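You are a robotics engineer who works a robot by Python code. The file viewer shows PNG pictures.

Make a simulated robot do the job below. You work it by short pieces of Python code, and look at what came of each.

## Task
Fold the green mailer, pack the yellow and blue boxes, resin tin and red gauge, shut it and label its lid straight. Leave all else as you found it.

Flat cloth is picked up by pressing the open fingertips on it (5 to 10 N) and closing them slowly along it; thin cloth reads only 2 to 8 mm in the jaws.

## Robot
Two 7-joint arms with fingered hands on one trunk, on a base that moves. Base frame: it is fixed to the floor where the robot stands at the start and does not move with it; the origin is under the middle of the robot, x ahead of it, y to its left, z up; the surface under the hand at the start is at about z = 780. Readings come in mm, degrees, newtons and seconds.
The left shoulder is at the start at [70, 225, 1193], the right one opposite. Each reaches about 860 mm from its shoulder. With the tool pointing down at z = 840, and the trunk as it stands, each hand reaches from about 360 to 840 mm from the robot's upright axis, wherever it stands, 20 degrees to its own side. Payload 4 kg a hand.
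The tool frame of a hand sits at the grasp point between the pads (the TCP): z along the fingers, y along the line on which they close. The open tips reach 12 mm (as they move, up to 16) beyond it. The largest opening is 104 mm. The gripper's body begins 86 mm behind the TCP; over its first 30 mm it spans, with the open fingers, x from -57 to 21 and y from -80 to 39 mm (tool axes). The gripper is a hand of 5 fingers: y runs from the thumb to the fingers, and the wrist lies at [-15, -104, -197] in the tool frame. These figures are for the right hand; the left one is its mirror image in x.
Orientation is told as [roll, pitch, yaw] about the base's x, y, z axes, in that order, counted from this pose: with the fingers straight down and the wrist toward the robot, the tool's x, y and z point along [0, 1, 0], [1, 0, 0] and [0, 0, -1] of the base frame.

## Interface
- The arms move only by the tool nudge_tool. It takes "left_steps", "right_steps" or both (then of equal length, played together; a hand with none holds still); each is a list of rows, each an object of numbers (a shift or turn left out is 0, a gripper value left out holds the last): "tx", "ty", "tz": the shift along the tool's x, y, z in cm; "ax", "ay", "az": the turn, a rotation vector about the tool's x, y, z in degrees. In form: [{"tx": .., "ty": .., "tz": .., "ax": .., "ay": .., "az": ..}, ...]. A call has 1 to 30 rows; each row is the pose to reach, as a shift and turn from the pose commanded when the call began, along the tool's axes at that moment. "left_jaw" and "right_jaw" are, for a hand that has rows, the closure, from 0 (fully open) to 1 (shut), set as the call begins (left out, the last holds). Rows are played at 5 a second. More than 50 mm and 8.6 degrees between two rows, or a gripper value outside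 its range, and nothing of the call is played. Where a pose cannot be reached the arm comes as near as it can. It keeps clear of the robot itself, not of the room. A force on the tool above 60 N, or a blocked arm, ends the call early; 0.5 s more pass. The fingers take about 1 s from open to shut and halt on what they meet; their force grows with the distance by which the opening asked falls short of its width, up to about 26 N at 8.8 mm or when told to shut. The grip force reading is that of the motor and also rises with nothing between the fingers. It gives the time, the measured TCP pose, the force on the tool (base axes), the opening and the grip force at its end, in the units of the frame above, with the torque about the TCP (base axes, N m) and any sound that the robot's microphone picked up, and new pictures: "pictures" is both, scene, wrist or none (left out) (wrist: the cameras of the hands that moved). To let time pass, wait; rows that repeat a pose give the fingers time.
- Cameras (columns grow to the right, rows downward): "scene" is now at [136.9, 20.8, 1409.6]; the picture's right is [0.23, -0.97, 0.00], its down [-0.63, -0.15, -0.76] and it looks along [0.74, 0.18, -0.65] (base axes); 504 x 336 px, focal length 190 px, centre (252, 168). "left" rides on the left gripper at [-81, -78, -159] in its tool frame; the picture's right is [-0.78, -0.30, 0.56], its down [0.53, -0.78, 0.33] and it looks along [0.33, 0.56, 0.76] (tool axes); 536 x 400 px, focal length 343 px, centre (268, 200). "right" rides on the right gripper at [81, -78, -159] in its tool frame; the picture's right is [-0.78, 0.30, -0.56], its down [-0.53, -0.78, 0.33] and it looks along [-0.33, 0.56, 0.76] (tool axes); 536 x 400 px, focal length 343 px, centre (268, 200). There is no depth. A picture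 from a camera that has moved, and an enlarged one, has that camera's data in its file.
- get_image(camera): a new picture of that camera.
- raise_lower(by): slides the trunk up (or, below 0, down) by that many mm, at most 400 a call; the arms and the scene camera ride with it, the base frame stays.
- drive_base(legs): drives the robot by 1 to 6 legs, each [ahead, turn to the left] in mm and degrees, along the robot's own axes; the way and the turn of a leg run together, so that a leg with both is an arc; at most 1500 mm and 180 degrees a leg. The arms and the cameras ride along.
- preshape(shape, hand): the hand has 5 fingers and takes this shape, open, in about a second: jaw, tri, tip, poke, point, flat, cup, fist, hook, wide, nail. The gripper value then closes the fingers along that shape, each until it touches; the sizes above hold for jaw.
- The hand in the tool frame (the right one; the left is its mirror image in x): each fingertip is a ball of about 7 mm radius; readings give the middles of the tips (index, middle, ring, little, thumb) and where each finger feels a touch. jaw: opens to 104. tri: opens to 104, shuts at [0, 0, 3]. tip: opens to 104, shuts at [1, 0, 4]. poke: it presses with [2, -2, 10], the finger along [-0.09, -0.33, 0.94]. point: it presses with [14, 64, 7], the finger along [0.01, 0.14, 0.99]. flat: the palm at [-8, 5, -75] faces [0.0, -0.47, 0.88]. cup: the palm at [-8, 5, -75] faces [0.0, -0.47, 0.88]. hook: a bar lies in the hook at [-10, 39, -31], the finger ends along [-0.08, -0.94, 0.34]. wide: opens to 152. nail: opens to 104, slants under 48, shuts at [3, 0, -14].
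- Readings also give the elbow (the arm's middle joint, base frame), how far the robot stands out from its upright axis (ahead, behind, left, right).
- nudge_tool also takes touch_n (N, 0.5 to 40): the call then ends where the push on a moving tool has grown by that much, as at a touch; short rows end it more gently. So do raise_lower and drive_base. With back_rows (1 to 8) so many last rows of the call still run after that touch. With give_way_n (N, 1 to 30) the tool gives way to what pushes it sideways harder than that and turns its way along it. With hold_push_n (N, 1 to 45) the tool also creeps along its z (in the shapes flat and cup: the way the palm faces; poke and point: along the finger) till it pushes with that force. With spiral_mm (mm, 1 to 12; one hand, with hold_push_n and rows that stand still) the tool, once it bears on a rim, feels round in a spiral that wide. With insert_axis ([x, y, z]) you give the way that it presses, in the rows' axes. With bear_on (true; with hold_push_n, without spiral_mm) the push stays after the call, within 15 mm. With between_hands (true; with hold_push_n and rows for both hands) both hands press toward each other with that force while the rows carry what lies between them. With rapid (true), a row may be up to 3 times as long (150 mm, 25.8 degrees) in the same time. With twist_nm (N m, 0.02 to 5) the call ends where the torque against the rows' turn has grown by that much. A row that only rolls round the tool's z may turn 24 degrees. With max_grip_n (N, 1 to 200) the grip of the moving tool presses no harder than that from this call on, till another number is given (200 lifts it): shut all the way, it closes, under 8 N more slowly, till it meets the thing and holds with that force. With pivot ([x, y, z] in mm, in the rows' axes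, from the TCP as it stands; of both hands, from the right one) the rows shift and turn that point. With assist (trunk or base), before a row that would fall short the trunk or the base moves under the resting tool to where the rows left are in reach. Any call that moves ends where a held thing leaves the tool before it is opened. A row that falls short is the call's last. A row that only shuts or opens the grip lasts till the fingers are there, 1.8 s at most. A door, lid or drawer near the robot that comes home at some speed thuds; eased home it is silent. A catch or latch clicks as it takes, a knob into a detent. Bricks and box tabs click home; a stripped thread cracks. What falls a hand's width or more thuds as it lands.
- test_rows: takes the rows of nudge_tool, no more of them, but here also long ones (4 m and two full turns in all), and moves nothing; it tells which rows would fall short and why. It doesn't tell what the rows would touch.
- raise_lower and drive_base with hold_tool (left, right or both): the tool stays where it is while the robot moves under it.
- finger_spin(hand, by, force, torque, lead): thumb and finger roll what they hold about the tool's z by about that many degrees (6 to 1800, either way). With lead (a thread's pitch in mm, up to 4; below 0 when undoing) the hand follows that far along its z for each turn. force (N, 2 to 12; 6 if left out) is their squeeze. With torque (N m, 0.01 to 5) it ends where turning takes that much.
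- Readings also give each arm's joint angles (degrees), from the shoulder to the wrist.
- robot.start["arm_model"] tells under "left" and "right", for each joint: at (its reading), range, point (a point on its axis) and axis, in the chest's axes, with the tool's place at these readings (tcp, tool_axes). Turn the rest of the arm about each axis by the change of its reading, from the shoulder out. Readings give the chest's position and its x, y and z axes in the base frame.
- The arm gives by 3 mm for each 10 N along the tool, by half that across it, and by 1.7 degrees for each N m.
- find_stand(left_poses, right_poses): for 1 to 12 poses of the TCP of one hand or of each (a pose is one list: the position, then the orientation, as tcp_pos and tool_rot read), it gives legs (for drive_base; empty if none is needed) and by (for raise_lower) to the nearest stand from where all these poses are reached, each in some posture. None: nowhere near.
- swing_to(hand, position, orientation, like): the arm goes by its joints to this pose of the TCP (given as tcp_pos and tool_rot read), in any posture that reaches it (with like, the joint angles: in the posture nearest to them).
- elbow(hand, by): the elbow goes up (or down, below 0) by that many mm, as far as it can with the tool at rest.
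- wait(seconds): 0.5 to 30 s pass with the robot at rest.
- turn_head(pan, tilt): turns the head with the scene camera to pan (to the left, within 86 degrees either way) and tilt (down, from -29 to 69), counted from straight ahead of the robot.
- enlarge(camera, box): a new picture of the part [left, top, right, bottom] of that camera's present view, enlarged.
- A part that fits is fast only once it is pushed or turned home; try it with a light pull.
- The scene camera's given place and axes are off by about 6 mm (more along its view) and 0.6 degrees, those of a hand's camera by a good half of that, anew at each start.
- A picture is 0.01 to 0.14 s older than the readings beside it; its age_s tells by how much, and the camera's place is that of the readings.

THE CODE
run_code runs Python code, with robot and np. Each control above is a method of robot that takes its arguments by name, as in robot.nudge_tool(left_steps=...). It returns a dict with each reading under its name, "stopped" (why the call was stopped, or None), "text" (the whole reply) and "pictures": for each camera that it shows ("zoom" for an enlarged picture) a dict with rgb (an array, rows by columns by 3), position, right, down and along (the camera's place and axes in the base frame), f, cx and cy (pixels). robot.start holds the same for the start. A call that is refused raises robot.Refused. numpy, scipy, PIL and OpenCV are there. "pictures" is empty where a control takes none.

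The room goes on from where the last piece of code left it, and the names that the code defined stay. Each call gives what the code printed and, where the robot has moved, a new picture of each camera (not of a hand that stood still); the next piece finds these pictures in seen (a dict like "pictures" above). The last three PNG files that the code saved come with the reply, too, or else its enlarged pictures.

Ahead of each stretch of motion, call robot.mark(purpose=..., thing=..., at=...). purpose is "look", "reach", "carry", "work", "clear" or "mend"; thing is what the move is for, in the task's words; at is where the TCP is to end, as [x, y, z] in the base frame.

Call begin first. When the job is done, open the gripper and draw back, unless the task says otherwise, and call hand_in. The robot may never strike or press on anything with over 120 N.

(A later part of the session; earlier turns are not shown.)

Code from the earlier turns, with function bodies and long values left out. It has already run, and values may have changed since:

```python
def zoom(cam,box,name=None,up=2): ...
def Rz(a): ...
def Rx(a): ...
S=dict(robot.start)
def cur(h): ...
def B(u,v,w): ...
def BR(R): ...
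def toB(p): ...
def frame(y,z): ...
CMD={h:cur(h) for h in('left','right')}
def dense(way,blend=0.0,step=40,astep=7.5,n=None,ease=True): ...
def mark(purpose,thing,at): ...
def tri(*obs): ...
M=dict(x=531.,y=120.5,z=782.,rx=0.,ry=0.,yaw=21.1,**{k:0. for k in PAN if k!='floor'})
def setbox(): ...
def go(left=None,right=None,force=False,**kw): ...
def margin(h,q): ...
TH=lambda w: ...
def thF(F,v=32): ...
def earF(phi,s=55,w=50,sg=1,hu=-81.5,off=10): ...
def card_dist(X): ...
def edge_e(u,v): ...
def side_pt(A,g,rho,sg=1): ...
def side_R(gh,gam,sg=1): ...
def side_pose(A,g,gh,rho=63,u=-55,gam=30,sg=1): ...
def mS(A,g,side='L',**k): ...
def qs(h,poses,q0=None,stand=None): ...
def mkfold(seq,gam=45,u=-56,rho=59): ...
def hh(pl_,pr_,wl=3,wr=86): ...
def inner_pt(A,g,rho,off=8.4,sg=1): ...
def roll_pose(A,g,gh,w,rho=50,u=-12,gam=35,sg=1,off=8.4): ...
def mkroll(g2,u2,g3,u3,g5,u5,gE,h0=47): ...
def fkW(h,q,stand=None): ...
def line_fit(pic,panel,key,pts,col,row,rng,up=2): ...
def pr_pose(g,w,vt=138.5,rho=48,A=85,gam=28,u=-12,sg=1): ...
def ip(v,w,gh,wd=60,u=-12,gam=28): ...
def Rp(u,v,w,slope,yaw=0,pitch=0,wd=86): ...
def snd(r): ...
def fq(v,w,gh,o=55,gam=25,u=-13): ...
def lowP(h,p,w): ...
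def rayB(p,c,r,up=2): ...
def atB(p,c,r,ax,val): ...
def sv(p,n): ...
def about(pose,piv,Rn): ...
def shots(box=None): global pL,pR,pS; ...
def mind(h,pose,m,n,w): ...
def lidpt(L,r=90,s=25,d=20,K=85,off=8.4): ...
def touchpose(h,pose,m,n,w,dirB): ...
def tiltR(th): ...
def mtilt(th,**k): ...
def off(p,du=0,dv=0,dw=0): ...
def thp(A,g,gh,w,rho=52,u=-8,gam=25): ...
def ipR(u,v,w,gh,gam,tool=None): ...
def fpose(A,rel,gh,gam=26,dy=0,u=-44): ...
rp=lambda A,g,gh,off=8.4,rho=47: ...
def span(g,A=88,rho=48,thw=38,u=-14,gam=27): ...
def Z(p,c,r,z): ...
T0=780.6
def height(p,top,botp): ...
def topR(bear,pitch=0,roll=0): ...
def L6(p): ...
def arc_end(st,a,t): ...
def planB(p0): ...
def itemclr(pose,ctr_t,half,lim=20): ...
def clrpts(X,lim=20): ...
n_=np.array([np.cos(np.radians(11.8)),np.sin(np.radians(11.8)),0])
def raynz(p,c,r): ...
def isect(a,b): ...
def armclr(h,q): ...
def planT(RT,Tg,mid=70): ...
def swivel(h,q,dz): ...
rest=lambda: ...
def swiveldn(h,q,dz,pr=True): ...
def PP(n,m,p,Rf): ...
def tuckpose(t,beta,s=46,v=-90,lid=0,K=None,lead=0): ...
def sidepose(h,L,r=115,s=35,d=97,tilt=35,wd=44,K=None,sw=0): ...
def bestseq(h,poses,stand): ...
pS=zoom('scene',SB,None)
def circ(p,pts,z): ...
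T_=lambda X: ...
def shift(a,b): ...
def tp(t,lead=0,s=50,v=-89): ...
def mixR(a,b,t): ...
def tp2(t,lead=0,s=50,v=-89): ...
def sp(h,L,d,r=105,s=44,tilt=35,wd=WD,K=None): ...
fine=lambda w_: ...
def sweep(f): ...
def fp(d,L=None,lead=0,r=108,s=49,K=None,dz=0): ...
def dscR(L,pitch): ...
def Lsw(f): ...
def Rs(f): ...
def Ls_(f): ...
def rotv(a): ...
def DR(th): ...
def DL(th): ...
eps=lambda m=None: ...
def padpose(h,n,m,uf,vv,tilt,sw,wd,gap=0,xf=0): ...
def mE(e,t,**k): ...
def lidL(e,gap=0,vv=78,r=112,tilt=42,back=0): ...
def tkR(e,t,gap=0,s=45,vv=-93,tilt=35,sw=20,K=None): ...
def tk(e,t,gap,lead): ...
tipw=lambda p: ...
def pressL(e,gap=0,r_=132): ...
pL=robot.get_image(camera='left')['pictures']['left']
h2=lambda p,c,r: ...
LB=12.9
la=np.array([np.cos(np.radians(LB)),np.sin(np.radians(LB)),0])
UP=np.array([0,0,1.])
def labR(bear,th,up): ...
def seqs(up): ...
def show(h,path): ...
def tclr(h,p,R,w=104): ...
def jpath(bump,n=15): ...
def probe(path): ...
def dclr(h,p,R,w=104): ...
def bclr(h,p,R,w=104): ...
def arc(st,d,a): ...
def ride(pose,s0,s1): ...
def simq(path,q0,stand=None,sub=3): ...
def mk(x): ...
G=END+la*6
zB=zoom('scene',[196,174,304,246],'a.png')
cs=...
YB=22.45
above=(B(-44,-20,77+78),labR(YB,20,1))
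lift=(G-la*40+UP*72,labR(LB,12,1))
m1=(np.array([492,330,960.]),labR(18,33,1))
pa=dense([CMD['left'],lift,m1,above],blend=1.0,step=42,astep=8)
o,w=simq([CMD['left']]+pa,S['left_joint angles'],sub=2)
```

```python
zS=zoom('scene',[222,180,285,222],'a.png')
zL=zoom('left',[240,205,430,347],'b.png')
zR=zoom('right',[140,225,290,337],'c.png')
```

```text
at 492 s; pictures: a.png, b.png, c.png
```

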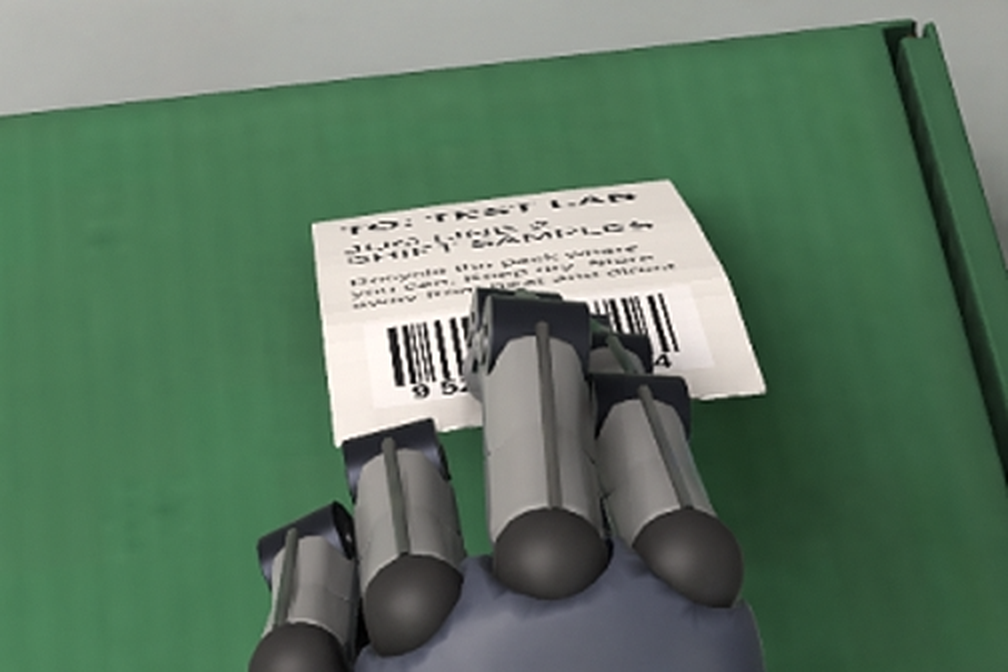

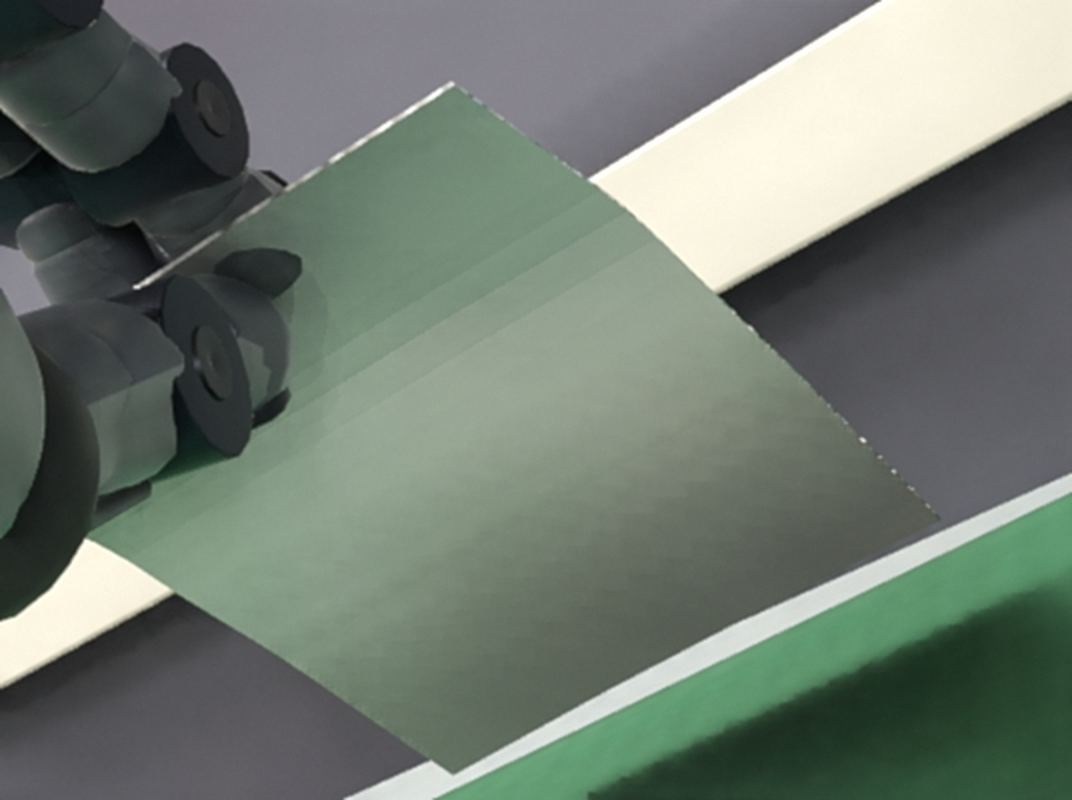

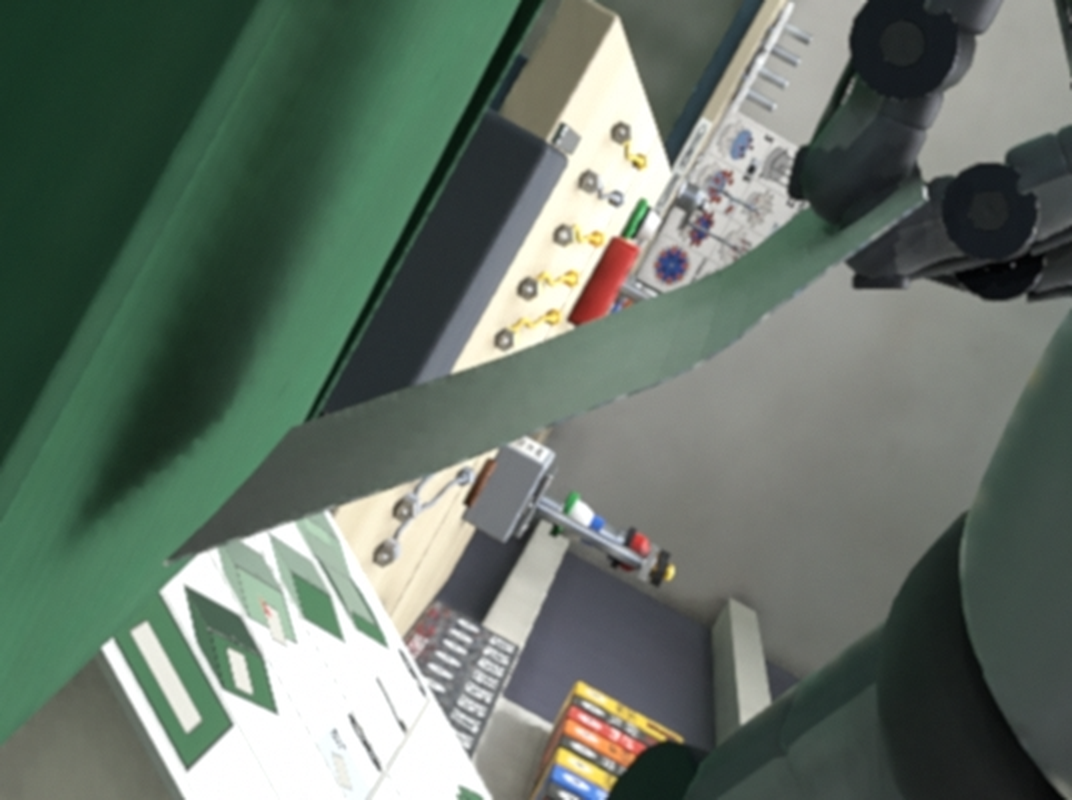

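```python
def T(*ob):
    X,e=tri(*[h2(*o) for o in ob]);return toB(X).round(1),[float(x) for x in e]
print('farR',T((zS,670,180),(zL,941,518),(zR,166,562)),T((zS,670,180),(zL,941,518)),T((zS,670,180),(zR,166,562)))
print('farL',T((zS,312,224),(zL,453,774),(zR,296,427)),T((zS,312,224),(zL,453,774)),T((zS,312,224),(zR,296,427)))
print('nearR',T((zS,766,393),(zL,452,84),(zR,927,192)),T((zS,766,393),(zL,452,84)),T((zS,766,393),(zR,927,192)))
for w in (153,156):
    a,b=toB(Z(zS,766,393,T0+w)),toB(Z(zS,334,446,T0+w));print(a,b,np.linalg.norm(a-b),np.degrees(np.arctan2(*(b-a)[[1,0]]))-90)
for w in (88,92):
    a,b=toB(Z(zS,670,180,T0+w)),toB(Z(zS,312,224,T0+w));print(a,b,np.linalg.norm(a-b),np.degrees(np.arctan2(*(b-a)[[1,0]]))-90)
print('lid BR',toB(Z(zS,882,24,T0+80)))
```

```text
farR (array([ 39.9, -60.9,  90.5]), [1.5, 3.3, 3.3]) (array([ 39.6, -60.8,  92.9]), [1.7, 1.7]) (array([ 40.5, -59.4,  88.1]), [1.5, 1.5])
farL (array([40.9, 14.8, 88.4]), [1.8, 3.4, 3.1]) (array([41.4, 14.8, 90.2]), [2.1, 2.1]) (array([41.1, 16.8, 86.3]), [1.4, 1.4])
nearR (array([-51.2, -58.1, 155.8]), [1.1, 2.8, 2.5]) (array([-51.5, -58. , 157.9]), [1.4, 1.4]) (array([-50.7, -57.2, 153.9]), [0.9, 0.9])
[-49.2 -57.6 153. ] [-49.3  19.1 153. ] 76.69137253980445 0.06850119390550446
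[-50.9 -57.  156. ] [-51.   19.2 156. ] 76.19955099722335 0.06850119390547604
[ 42.3 -60.   88. ] [41.6 16.5 88. ] 76.51344231662769 0.5487229865201755
[ 39.6 -59.3  92. ] [38.9 16.7 92. ] 75.93901707401037 0.5487229865202181
lid BR [  83.1 -116.2   80. ]
at 492 s; pictures: none, as the robot has not moved
```

```python
CMD['left']=cur('left')
c0=toB(CMD['left'][0]);print(c0)
F_=np.array([61.,79.])
way=[(B(-32,-19.7,150),labR(YB,20,1))]
for a,rad,th in ((37.5,105.5,20),(34,105.5,20.5),(29,105.7,21.5),(23.5,106,23),(18.5,106,24.5),(14.5,106,26),(12.5,106,26.5)):
    way.append((B(F_[0]-rad*np.cos(np.radians(a)),-19.3,F_[1]+rad*np.sin(np.radians(a))),labR(YB,th,1)))
for x in way: print(toB(x[0]),bclr('left',*x,0))
o,w=simq([CMD['left']]+way,S['left_joint angles']);print(w,o[-1])
mark('carry','label',way[-1][0])
r=go(left=way,touch_n=3)
shots([196,174,304,246])
zR=zoom('right',[120,205,290,332],'r.png')
```

```text
[-43.7 -20.7 152.4]
[-32.  -19.7 150. ] (np.float64(47.7), 'T2')
[-22.7 -19.3 143.2] (np.float64(38.6), 'T3')
[-26.5 -19.3 138. ] (np.float64(35.7), 'T3')
[-31.4 -19.3 130.2] (np.float64(28.7), 'T2')
[-36.2 -19.3 121.3] (np.float64(20.4), 'T2')
[-39.5 -19.3 112.6] (np.float64(12.6), 'T2')
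[-41.6 -19.3 105.5] (np.float64(6.2), 'T2')
[-42.5 -19.3 101.9] (np.float64(2.9), 'T2')
0.036796031728599445 [ -9.1   1.5 -60.  101.   73.6  56.2 -89.1]
t 496.2 stopped: None
   left_force: [0.0, 0.7, 0.2]
   left_wrist_torque: [0.0, 0.0, -0.02]
   left_grip_width: 0.0
   left_grasp_force: 18.0
   left_fingertips: [[-8.0, 5.0, 3.8], [8.8, 3.8, 3.0], [24.9, -4.3, -65.9], [37.1, -5.8, -70.9], [-1.0, -4.6, 2.0]]
   left_touch: [[-7.9, -0.1, 3.6], [9.5, 0.0, 3.6], -, -, [0.6, 0.4, 3.2]]
   left_joint angles: [-9.2, 1.7, -60.1, 101.3, 73.4, 56.7, -89.1]
   left joints allow a turn about the tool's z of: [90.0, -20.0]
   left tcpB [-44.2 -17.7 103.5] cmd err [-1.7  1.6  1.6] 0.4
at 496 s; pictures: scene, left, s.png, l.png, r.png
```

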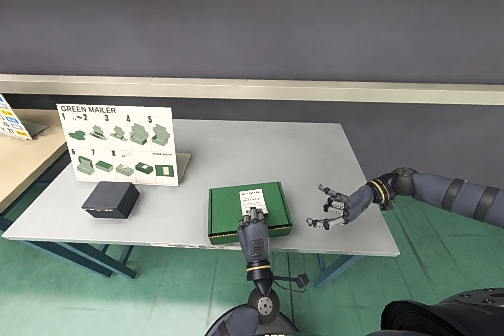

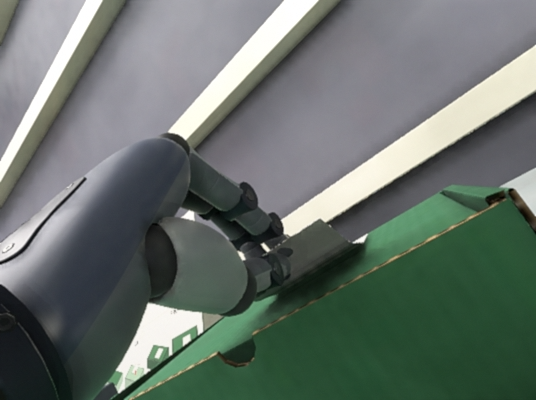

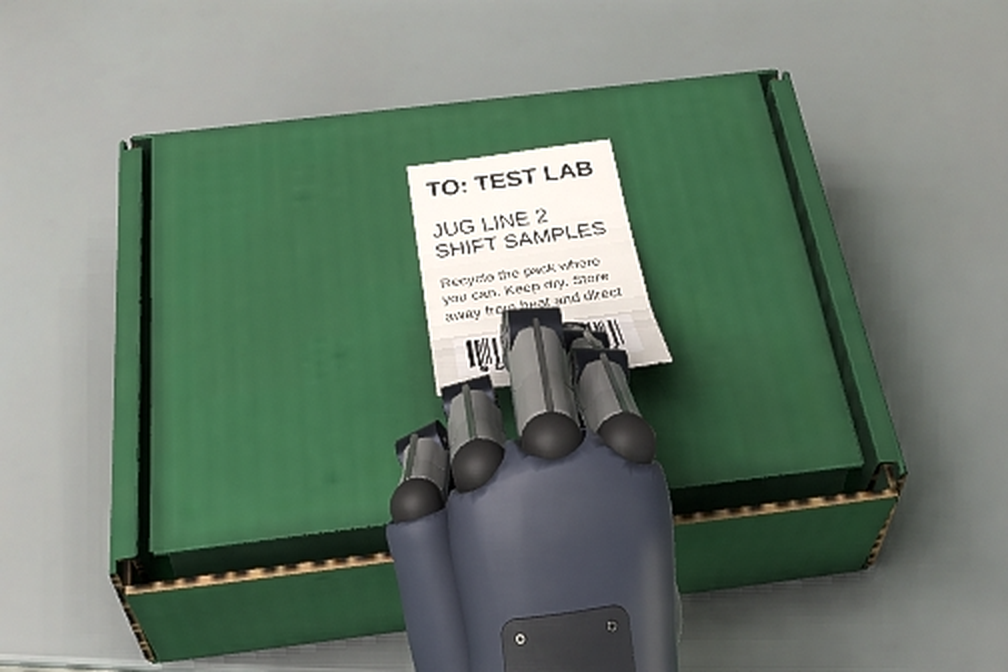

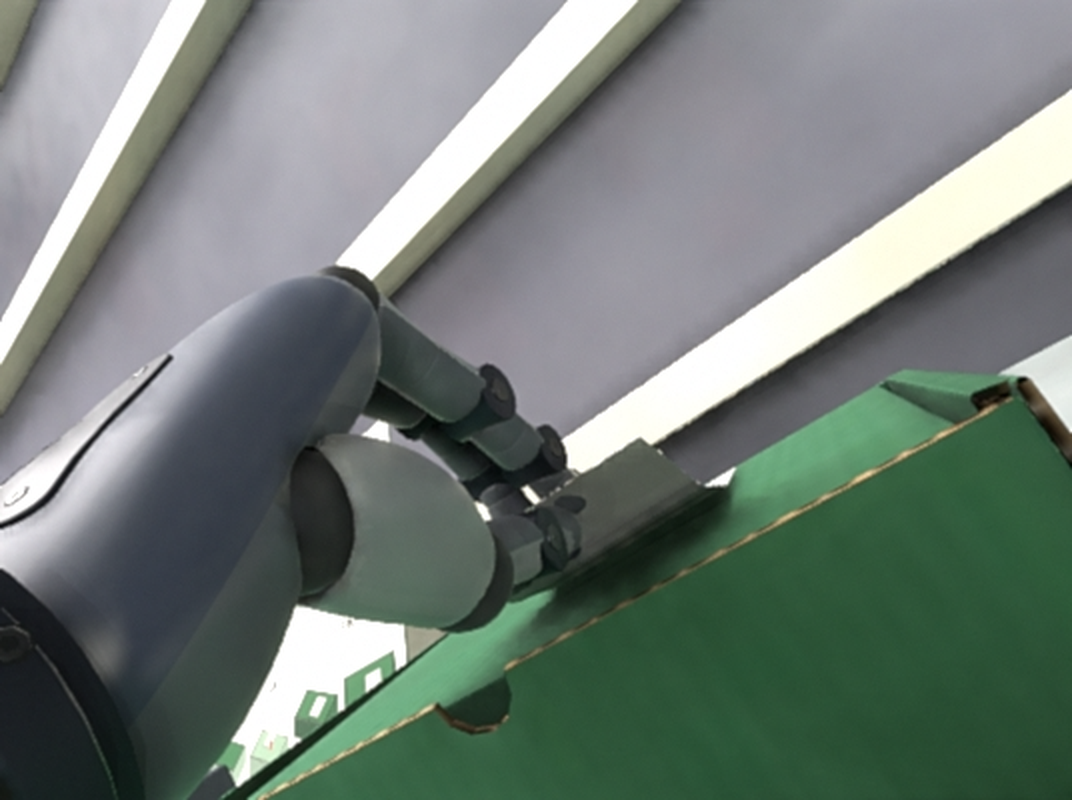

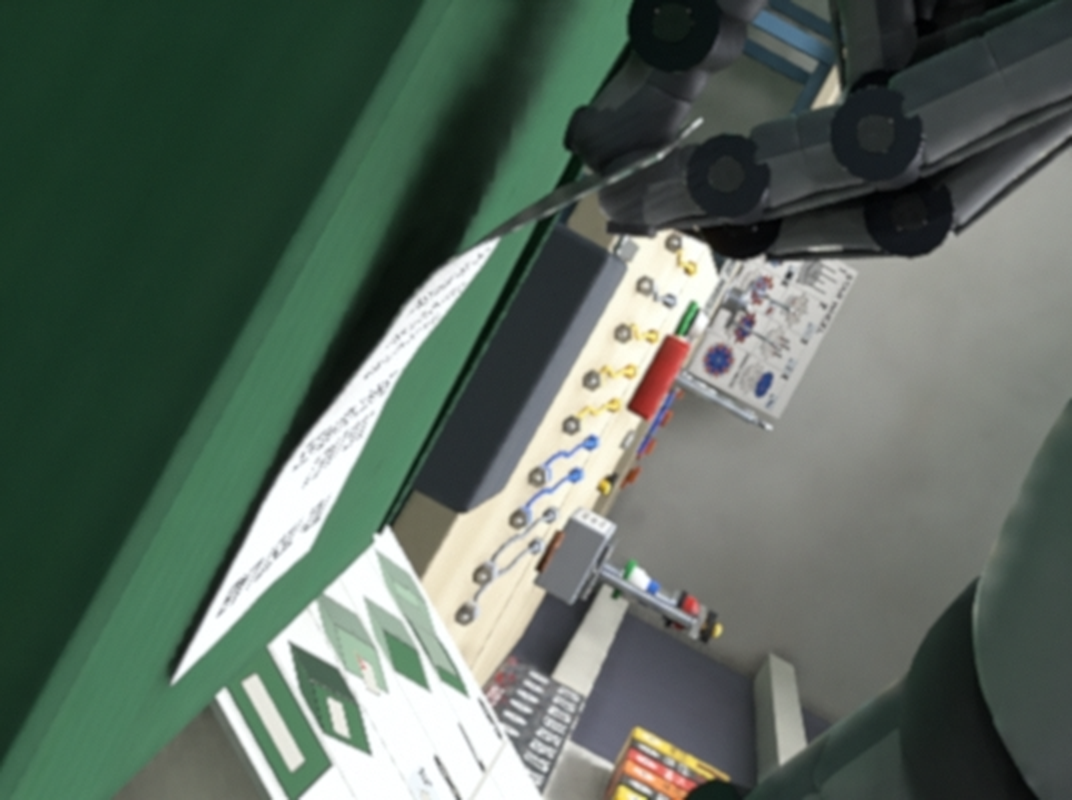

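```python
a,b=toB(Z(pS,609,139,T0+79)),toB(Z(pS,406,167,T0+79));print(a,b,np.linalg.norm(a-b),np.degrees(np.arctan2(*(b-a)[[1,0]]))-90)
CMD['left']=cur('left');c=CMD['left']
way=[off(c,0,0,2),off(c,-3,0,4),off(c,-11,0,5),off(c,-21,0,6),off(c,-30,0,10),off(c,-34,0,18)]
print([bclr('left',*x,16)[0] for x in way])
mark('clear','label',way[-1][0])
r=go(left=way,lj=1-16/104)
shots([196,174,304,246])
zR=zoom('right',[120,185,310,332],'r.png')
```

```text
[ 59.8 -54.2  79. ] [57.6 22.3 79. ] 76.49158144946777 1.6547874549208927
[np.float64(2.0), np.float64(4.0), np.float64(5.0), np.float64(7.0), np.float64(12.1), np.float64(20.4)]
t 497.9 stopped: None
   left_force: [0.3, 0.0, 0.0]
   left_wrist_torque: [-0.02, -0.01, 0.03]
   left_grip_width: 19.1
   left_grasp_force: 0.0
   left_fingertips: [[-8.9, 14.9, 4.3], [9.6, 15.0, 2.7], [24.9, -7.1, -56.6], [37.0, -7.7, -61.5], [-0.3, -19.6, 2.6]]
   left_touch: [-, -, -, -, [0.2, -11.5, 3.3]]
   left_joint angles: [-13.7, 2.6, -62.4, 106.5, 71.2, 57.5, -92.4]
   left joints allow a turn about the tool's z of: [90.0, -20.0]
   left tcpB [-78.3 -19.2 120.2] cmd err [-0.1 -1.5 -1.3] 0.2
at 498 s; pictures: scene, left, s.png, l.png, r.png
```

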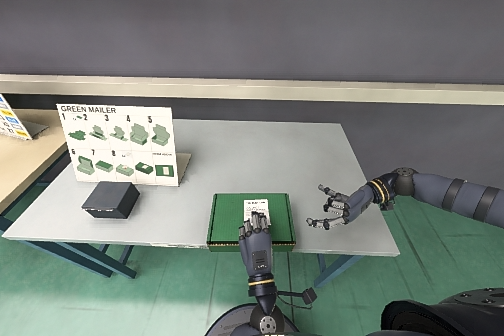

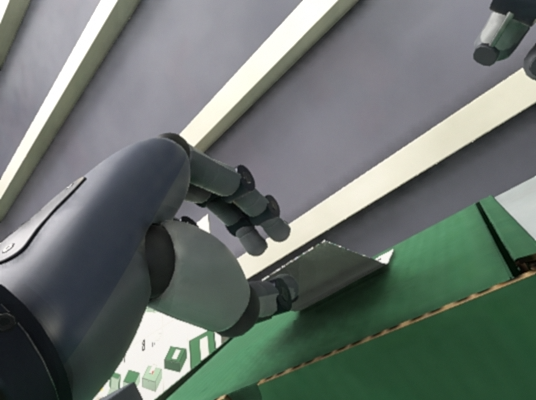

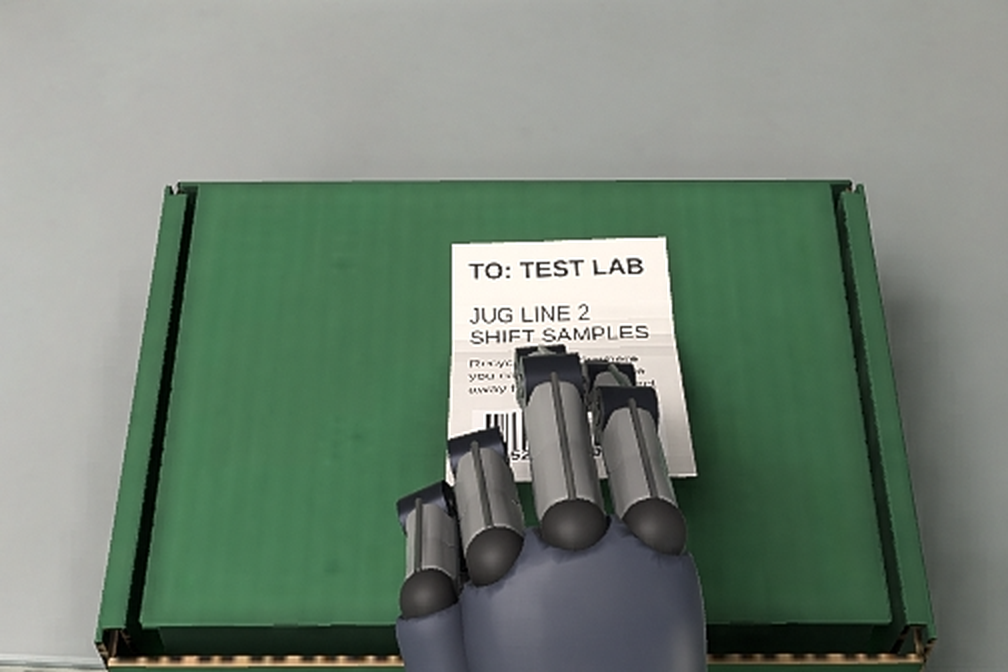

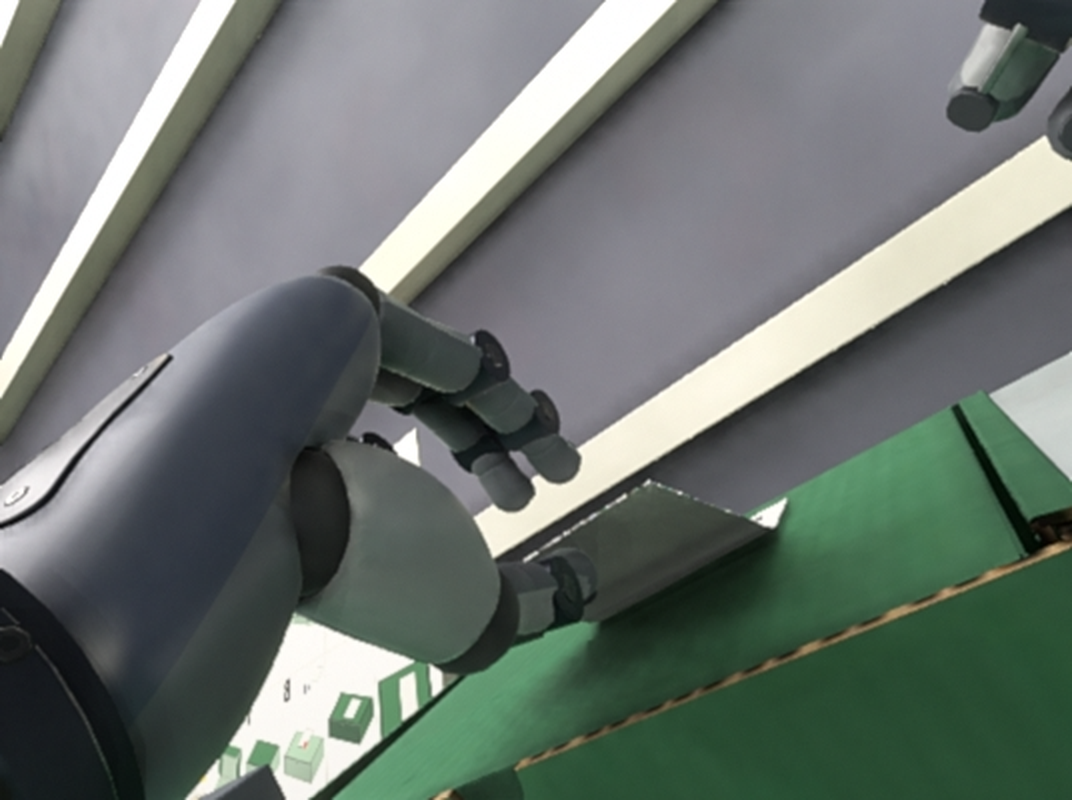

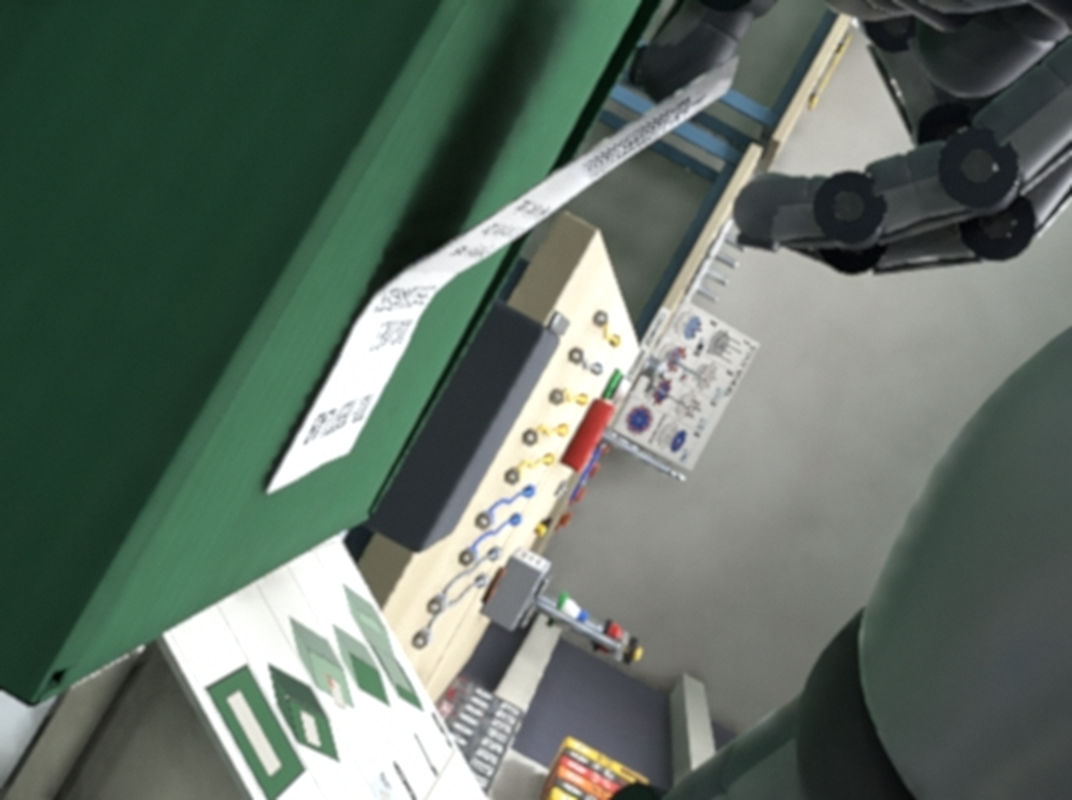

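```python
zB=zoom('scene',[190,182,310,262],'a.png')
zR=zoom('right',[150,150,310,270],'b.png')
```

```text
at 498 s; pictures: a.png, b.png
```

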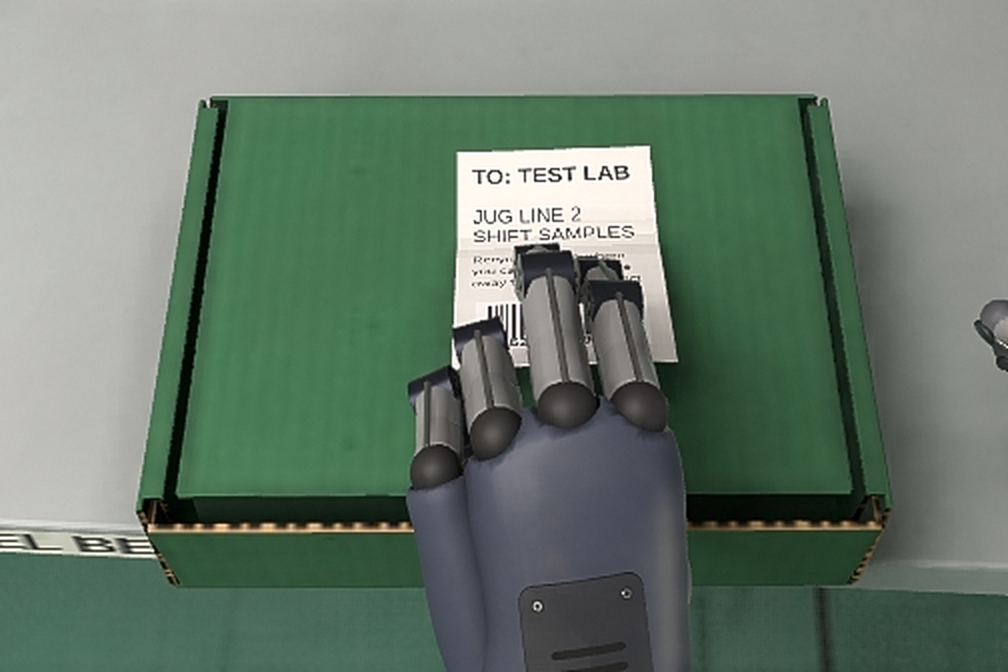

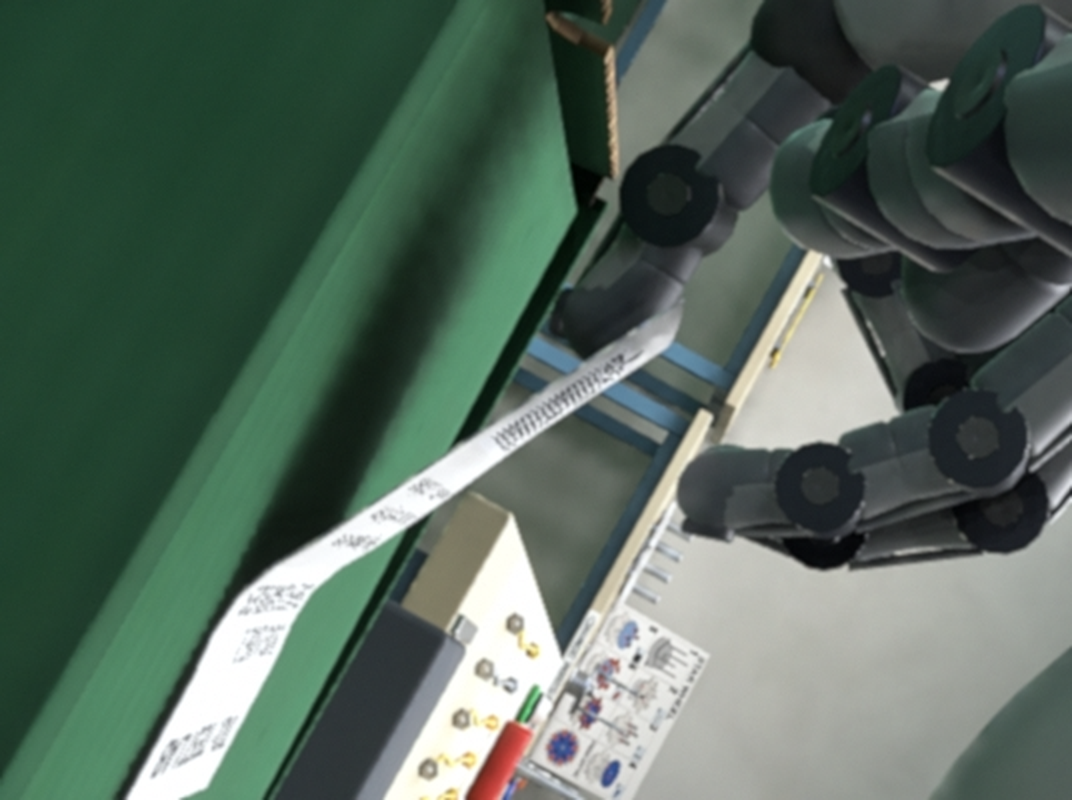

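```python
def refit(p,cs):
    ref={'BL':(83.8,115.4,80),'BR':(82.5,-115.4,80),'FR':(-76.7,-115.0,75),'FL':(-75.9,115.5,75)}
    A=np.array([ref[k][:2] for k in cs]);
    c,s=np.cos(np.radians(.25)),np.sin(np.radians(.25));A=A@np.array([[c,-s],[s,c]]).T
    W=np.array([Z(p,*cs[k],T0+ref[k][2])[:2] for k in cs])
    a,w=A-A.mean(0),W-W.mean(0);th=np.arctan2((a[:,0]*w[:,1]-a[:,1]*w[:,0]).sum(),(a*w).sum())
    Rm=np.array([[np.cos(th),-np.sin(th)],[np.sin(th),np.cos(th)]]);t=W.mean(0)-Rm@A.mean(0)
    print('fit',t,np.degrees(th),'res',(A@Rm.T+t-W).round(1).tolist());return t,np.degrees(th)
t_,yw=refit(zB,{'BL':(229,98),'BR':(798,96),'FR':(851,493),'FL':(178,495)})
M['x'],M['y'],M['yaw']=t_[0],t_[1],yw;setbox();YB=yw
a,b=toB(Z(zB,650,146,T0+79)),toB(Z(zB,457,152,T0+79));print(a,b,np.degrees(np.arctan2(*(b-a)[[1,0]]))-90)
print('L',toB(cur('left')[0]),[toB(cur('left')[0]+cur('left')[1]@np.array(t)).round() for t in S['left_fingertips']])
print('R',toB(cur('right')[0]),BR(np.eye(3)).T@cur('right')[1])
print('front corners n.p',B(-82,125,0)[:2]@n_[:2],B(-82,-125,0)[:2]@n_[:2])
U,V=BR(np.eye(3))[:,0],BR(np.eye(3))[:,1]
def sideR(el,yawd=0):
    e=np.radians(el);z=V*np.cos(e)-UP*np.sin(e);return Rz(yawd)@frame(-U,z)
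for el in (50,60,70,80):
  for yd in (0,-25,-50):
    Rr_=sideR(el,yd);tp=(B(45,-20,79+14),Rr_)
    pa=dense([cur('right'),off(tp,0,0,25),tp],step=40)
    o,w=qs('right',pa);o2,w2=qs('right',[off(tp,-30),off(tp,-60),off(tp,-90)],o[-1])
    print(el,yd,round(max(w,w2),1),o[-1].round(),o2[-1].round(),round(min(margin('right',q) for q in np.r_[o,o2])),hh(cur('left'),tp,19,0))
```

```text
fit [471.6 117.4] 15.049818906798043 res [[0.2, -0.3], [-0.5, 0.4], [0.3, -0.0], [-0.0, -0.1]]
[ 60.4 -54.   79. ] [57.8 22.8 79. ] 1.889401029343901
L [-38.2 -18.7 120.2] [array([-27., -26., 132.]), array([-30.,  -8., 132.]), array([-95.,  -1., 139.]), array([-101.,   10.,  141.]), array([-44., -20., 101.])]
R [   2.1 -190.1  145.2] [[-0.1 -0.9  0.4]
 [-0.4  0.4  0.8]
 [-0.9 -0.1 -0.3]]
front corners n.p 396.66502135230047 410.83742934576793
50 0 0.2 [ 52.  37. -60.  87. -68.  90.  38.] [ 45.  45. -61. 108. -70.  81.  47.] 24 I-R2 30
50 -25 0.1 [ 46.  47. -60. 102. -71.  66.  57.] [ 40.  55. -62. 121. -78.  57.  66.] 23 I-I2 20
50 -50 0.1 [ 44.  55. -65. 116. -90.  42.  89.] [  38.   60.  -69.  133. -109.   37.  106.] 11 I-I2 2
60 0 0.2 [ 55.  34. -63.  87. -72.  94.  47.] [ 49.  41. -64. 107. -74.  86.  58.] 20 I-M2 30
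60 -25 0.1 [ 51.  44. -62. 100. -75.  73.  68.] [ 45.  50. -64. 119. -81.  65.  78.] 25 I-I2 20
60 -50 0.1 [ 48.  51. -64. 113. -89.  53.  96.] [  42.   56.  -68.  130. -103.   48.  111.] 14 I-I2 11
70 0 0.1 [ 59.  31. -66.  85. -75.  98.  56.] [ 53.  37. -67. 106. -77.  91.  68.] 16 I-M2 29
70 -25 0.1 [ 55.  39. -64.  96. -77.  81.  76.] [ 50.  45. -66. 115. -82.  74.  88.] 29 I-I2 22
70 -50 0.1 [ 52.  46. -65. 108. -87.  63. 102.] [ 47.  51. -68. 125. -97.  58. 116.] 19 I-I2 20
80 0 0.1 [ 62.  26. -69.  82. -78. 103.  63.] [ 57.  32. -70. 103. -79.  97.  76.] 11 I-M2 29
80 -25 0.1 [ 59.  34. -67.  91. -78.  88.  83.] [ 53.  39. -68. 111. -82.  82.  96.] 25 I-I2 25
80 -50 0.1 [ 55.  41. -66. 101. -84.  72. 106.] [ 51.  46. -68. 120. -91.  67. 119.] 24 M-I2 29
at 498 s; pictures: none, as the robot has not moved
```

```python
CMD['right']=cur('right')
Rw=sideR(82,-25)
hov=(B(42,-16,108),Rw)
pa=dense([CMD['right'],(B(32,-105,140),mixR(CMD['right'][1],Rw,0.55)),(B(42,-28,122),mixR(CMD['right'][1],Rw,0.97)),hov],blend=0.8,step=32,astep=7.5)
o,w=qs('right',pa);print(len(pa),w,o[-1])
for k,x in enumerate(pa):
    wd=max(0,104-k*18);print(toB(x[0]).round(),hh(cur('left'),x,19,wd),bclr('right',*x,wd),o[k].round())
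mark('reach','label',B(42,-16,92))
r=go(right=pa,rj=1.0,max_grip_n=6)
dn=[off(hov,0,0,-d) for d in (5,9,12,15,18,21,24)]
r=go(right=dn,touch_n=5)
shots([190,172,310,252])
```

```text
10 0.06994923477037265 [ 60.2  32.5 -66.3  91.1 -77.5  90.6  86.6]
[   5. -181.  145.] I2-R 101 (np.float64(52.8), 'I') [ 16.  83. -43. 111. -30.  60.  -4.]
[  12. -163.  144.] I2-R 87 (np.float64(48.3), 'I') [ 22.  79. -43. 112. -41.  60.  14.]
[  18. -145.  142.] I1-R 76 (np.float64(46.6), 'I') [ 29.  74. -45. 113. -52.  63.  30.]
[  24. -128.  141.] I1-R 67 (np.float64(46.9), 'I') [ 36.  68. -48. 113. -60.  68.  44.]
[  30. -109.  140.] I-R 61 (np.float64(46.5), 'I') [ 43.  62. -51. 111. -66.  73.  56.]
[ 34. -89. 136.] I-R1 56 (np.float64(44.1), 'I') [ 48.  55. -54. 109. -70.  78.  66.]
[ 37. -68. 131.] I1-M2 45 (np.float64(40.1), 'I') [ 53.  49. -58. 105. -74.  82.  74.]
[ 40. -47. 126.] I-I2 34 (np.float64(35.8), 'I') [ 57.  42. -62. 100. -75.  87.  81.]
[ 42. -26. 118.] I-I2 27 (np.float64(27.9), 'I') [ 60.  35. -65.  94. -77.  90.  86.]
[ 42. -16. 108.] I-I2 26 (np.float64(18.2), 'I') [ 60.  33. -66.  91. -77.  91.  87.]
t 500.6 stopped: None
   right_force: [-0.1, -1.1, -0.3]
   right_wrist_torque: [0.01, -0.04, 0.01]
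   right_grip_width: 59.0
   right_grasp_force: 0.1
   right_fingertips: [[9.2, 17.3, 4.0], [-9.4, 19.9, 4.1], [-24.9, -7.2, -55.3], [-35.8, -8.3, -61.5], [-0.4, -55.7, 3.3]]
   right_joint angles: [60.7, 32.4, -67.1, 90.6, -77.1, 90.2, 85.8]
   right joints allow a turn about the tool's z of: [80.0, -290.0]
   right tcpB [ 42.5 -15.5 107.5] cmd err [ 0.5  0.5 -0.5] 0.5
t 502.8 stopped: stopped in row 6 (right hand): the force on the tool changed by as much as was asked; the commanded pose now lies on the row's line, as far along as the tool got
   right_force: [0.2, 0.3, 0.1]
   right_wrist_torque: [0.01, 0.01, 0.01]
   right_grip_width: 14.0
   right_grasp_force: 0.1
   right_fingertips: [[7.8, 3.1, 4.5], [-9.0, 3.6, 3.0], [-24.9, -7.6, -56.3], [-37.3, -8.3, -62.0], [0.2, -33.5, 2.6]]
   right_joint angles: [59.5, 32.2, -67.8, 89.7, -78.1, 89.1, 84.4]
   right joints allow a turn about the tool's z of: [80.0, -290.0]
   stopped in row 6 (right hand): the force on the tool changed by as much as was asked; the commanded pose now lies on the row's line, as far along as the tool got
   right tcpB [ 41.8 -14.8  91.9] cmd err [0. 0. 0.] 0.0
at 503 s; pictures: scene, right, s.png, r.png, l.png
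```

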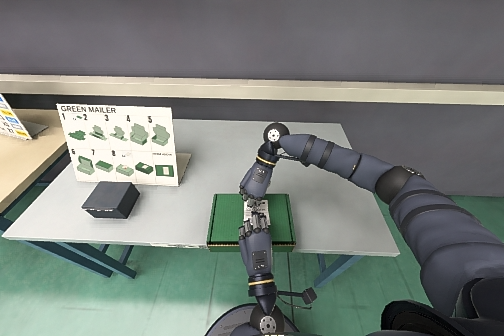

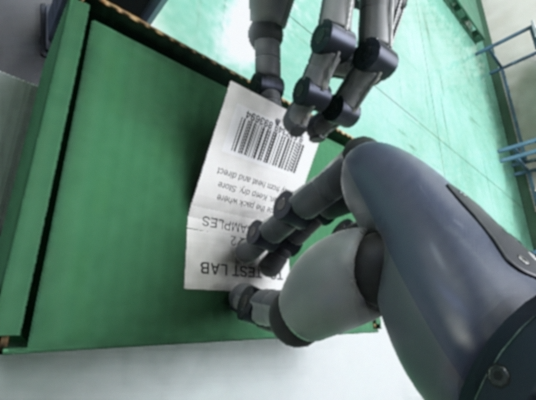

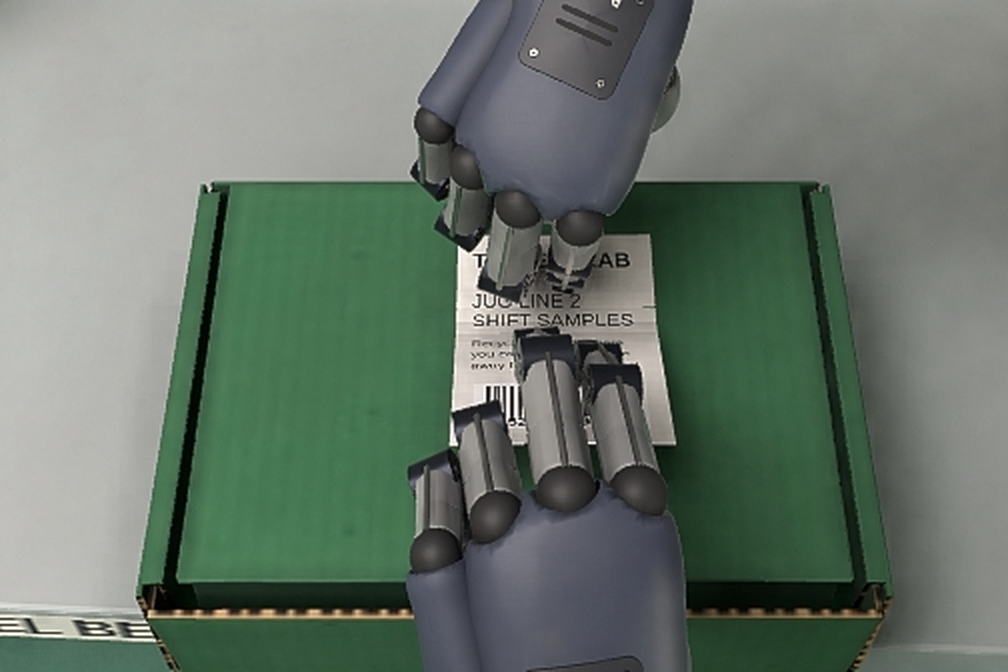

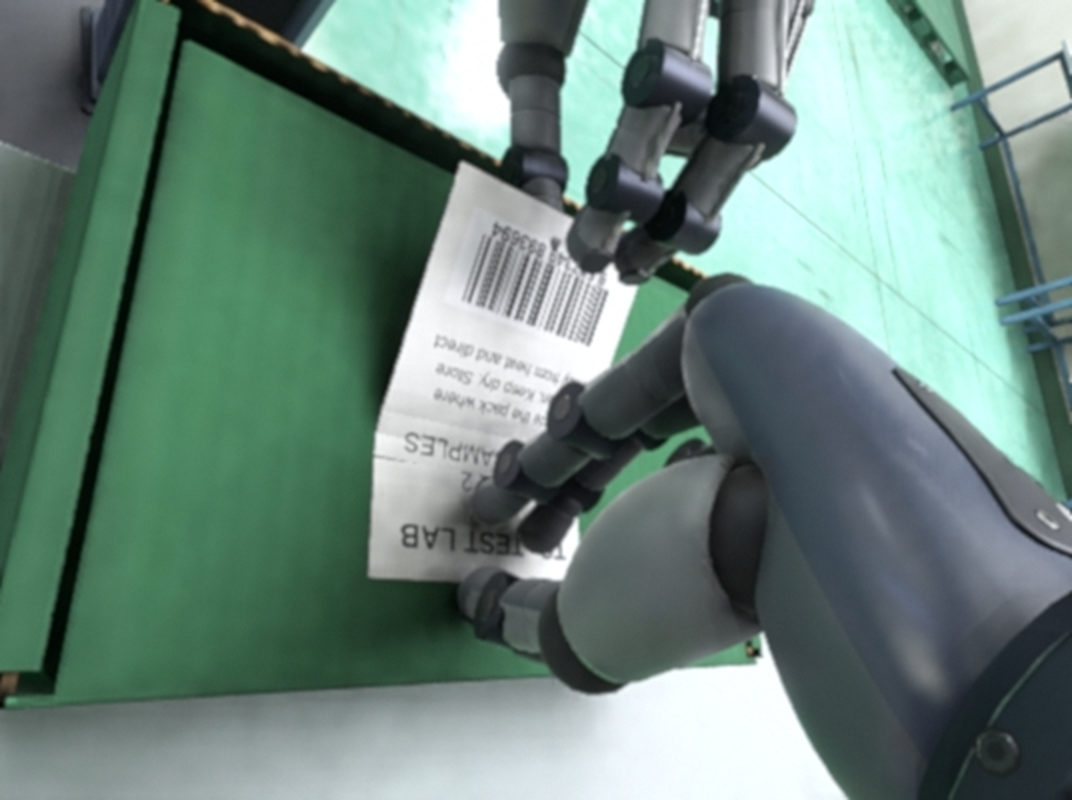

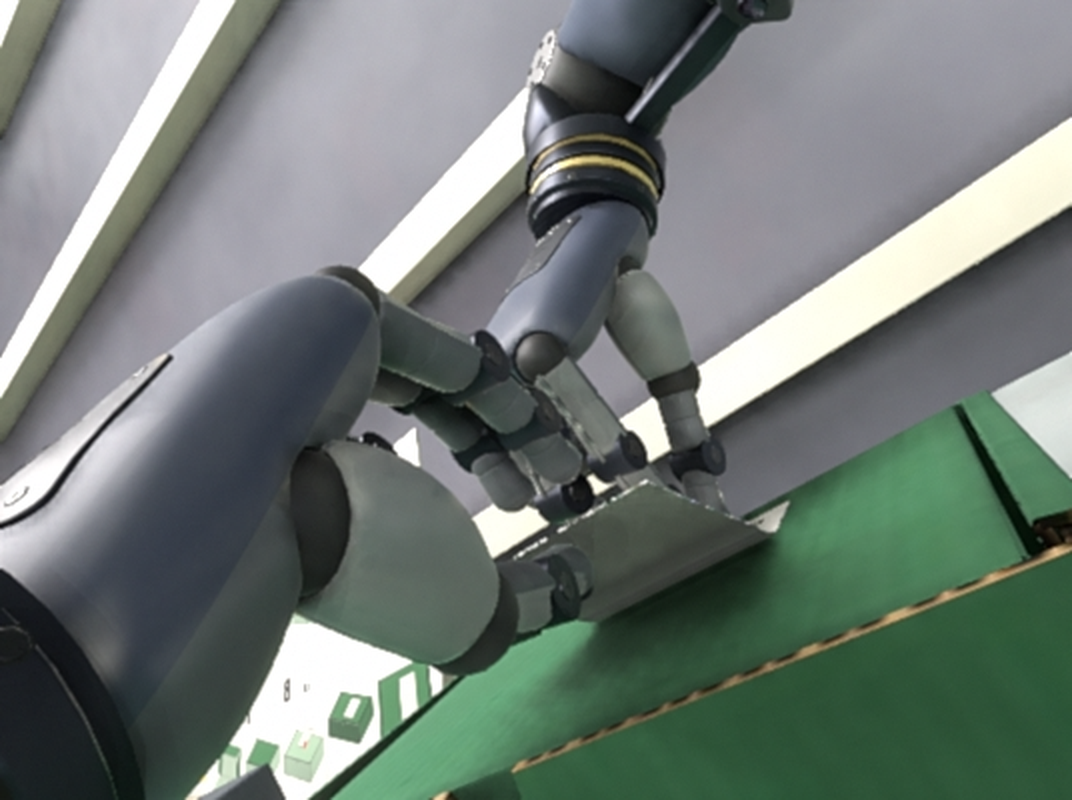

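```python
c=cur('right');CMD['right']=c
piv=c[0]+c[1]@np.array([0,4,12.])
tl=[about(c,piv,c[1]@Rx(-a)) for a in (3,6)]
print([(toB(x[0]+x[1]@np.array([0,-37,12.]))).round(1) for x in [c]+tl],hh(cur('left'),tl[-1],19,10))
assert toB(tl[-1][0]+tl[-1][1]@np.array([0,-37,12.]))[2]>toB(c[0]+c[1]@np.array([0,-37,12.]))[2]
mark('work','label',tl[-1][0])
r=go(right=tl+[tl[-1]]*2,hold_push_n=8,bear_on=True)
c=cur('left');CMD['left']=c
way=[off(c,-2,0,-4),off(c,-5,0,-8),off(c,-9,0,-11),off(c,-13,0,-12),off(c,-17,0,-12),off(c,-21,0,-12)]
print([bclr('left',*x,19)[0] for x in way])
mark('clear','label',way[-1][0])
r=go(left=way,touch_n=6)
print(S['right_force'])
shots([190,172,310,252])
```

```text
[array([ 76.2, -28.7,  80.1]), array([ 76.3, -28.4,  78. ]), array([ 76.2, -28. ,  75.9])] I-I2 27
Traceback (most recent call last):
  File "code346", line 5, in <module>
    assert toB(tl[-1][0]+tl[-1][1]@np.array([0,-37,12.]))[2]>toB(c[0]+c[1]@np.array([0,-37,12.]))[2]
           ^^^^^^^^^^^^^^^^^^^^^^^^^^^^^^^^^^^^^^^^^^^^^^^^^^^^^^^^^^^^^^^^^^^^^^^^^^^^^^^^^^^^^^^^^
AssertionError
at 503 s; pictures: none, as the robot has not moved
```

```python
c=cur('right');CMD['right']=c
piv=c[0]+c[1]@np.array([0,4,12.])
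tl=[about(c,piv,c[1]@Rx(a)) for a in (3,6)]
print([(toB(x[0]+x[1]@np.array([0,-37,12.]))).round(1) for x in [c]+tl],hh(cur('left'),tl[-1],19,10))
assert toB(tl[-1][0]+tl[-1][1]@np.array([0,-37,12.]))[2]>toB(c[0]+c[1]@np.array([0,-37,12.]))[2]
mark('work','label',tl[-1][0])
r=go(right=tl+[tl[-1]]*2,hold_push_n=8,bear_on=True)
assert not r['stopped']
c=cur('left');CMD['left']=c
way=[off(c,-2,0,-4),off(c,-5,0,-8),off(c,-9,0,-11),off(c,-13,0,-12),off(c,-17,0,-12),off(c,-21,0,-12)]
print([bclr('left',*x,19)[0] for x in way])
mark('clear','label',way[-1][0])
r=go(left=way,touch_n=6)
print(S['right_force'])
shots([190,172,310,252])
```

```text
[array([ 76.2, -28.7,  80.1]), array([ 76. , -28.9,  82.2]), array([ 75.7, -29.1,  84.3])] I-I2 17
t 504.4 stopped: None
   right_force: [-2.4, -0.3, 8.3]
   right_mean force: [-2.26, -1.01, 7.37]
   right_still pressing with: 8
   right_wrist_torque: [-0.1, 0.04, -0.06]
   right_grip_width: 0.0
   right_grasp_force: 6.3
   right_fingertips: [[8.1, -0.3, 2.8], [-9.0, 1.7, 2.9], [-25.0, -7.8, -62.4], [-35.9, -7.1, -67.9], [-0.4, -7.6, 1.9]]
   right_touch: [[11.4, -0.2, 9.5], -, -, -, -]
   right_joint angles: [60.2, 32.7, -69.4, 94.4, -83.4, 86.9, 89.0]
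   right joints allow a turn about the tool's z of: [110.0, -220.0]
   right tcpB [ 38.9 -13.   90.9] cmd err [0. 0. 0.] 0.0
[np.float64(14.2), np.float64(10.2), np.float64(7.2), np.float64(6.2), np.float64(6.2), np.float64(6.5)]
t 505.9 stopped: stopped in row 5 (left hand): the force on the tool changed by as much as was asked; the commanded pose now lies on the row's line, as far along as the tool got
   left_force: [0.5, 0.5, -0.4]
   left_wrist_torque: [-0.01, -0.04, 0.01]
   left_grip_width: 17.1
   left_grasp_force: 0.0
   left_fingertips: [[-8.9, 14.9, 4.3], [9.6, 15.0, 2.7], [25.0, -6.9, -55.8], [37.0, -7.7, -61.5], [0.2, -16.1, 2.5]]
   left_touch: [-, -, -, -, [0.1, -8.8, 4.4]]
   left_joint angles: [-14.2, 3.4, -63.0, 105.0, 69.6, 58.9, -89.8]
   left joints allow a turn about the tool's z of: [40.0, -30.0]
   stopped in row 5 (left hand): the force on the tool changed by as much as was asked; the commanded pose now lies on the row's line, as far along as the tool got
   left tcpB [-44.9 -18.3 109.4] cmd err [0. 0. 0.] 0.0
[-1.5, 0.3, 5.4]
at 506 s; pictures: scene, right, left, s.png, r.png, l.png
```

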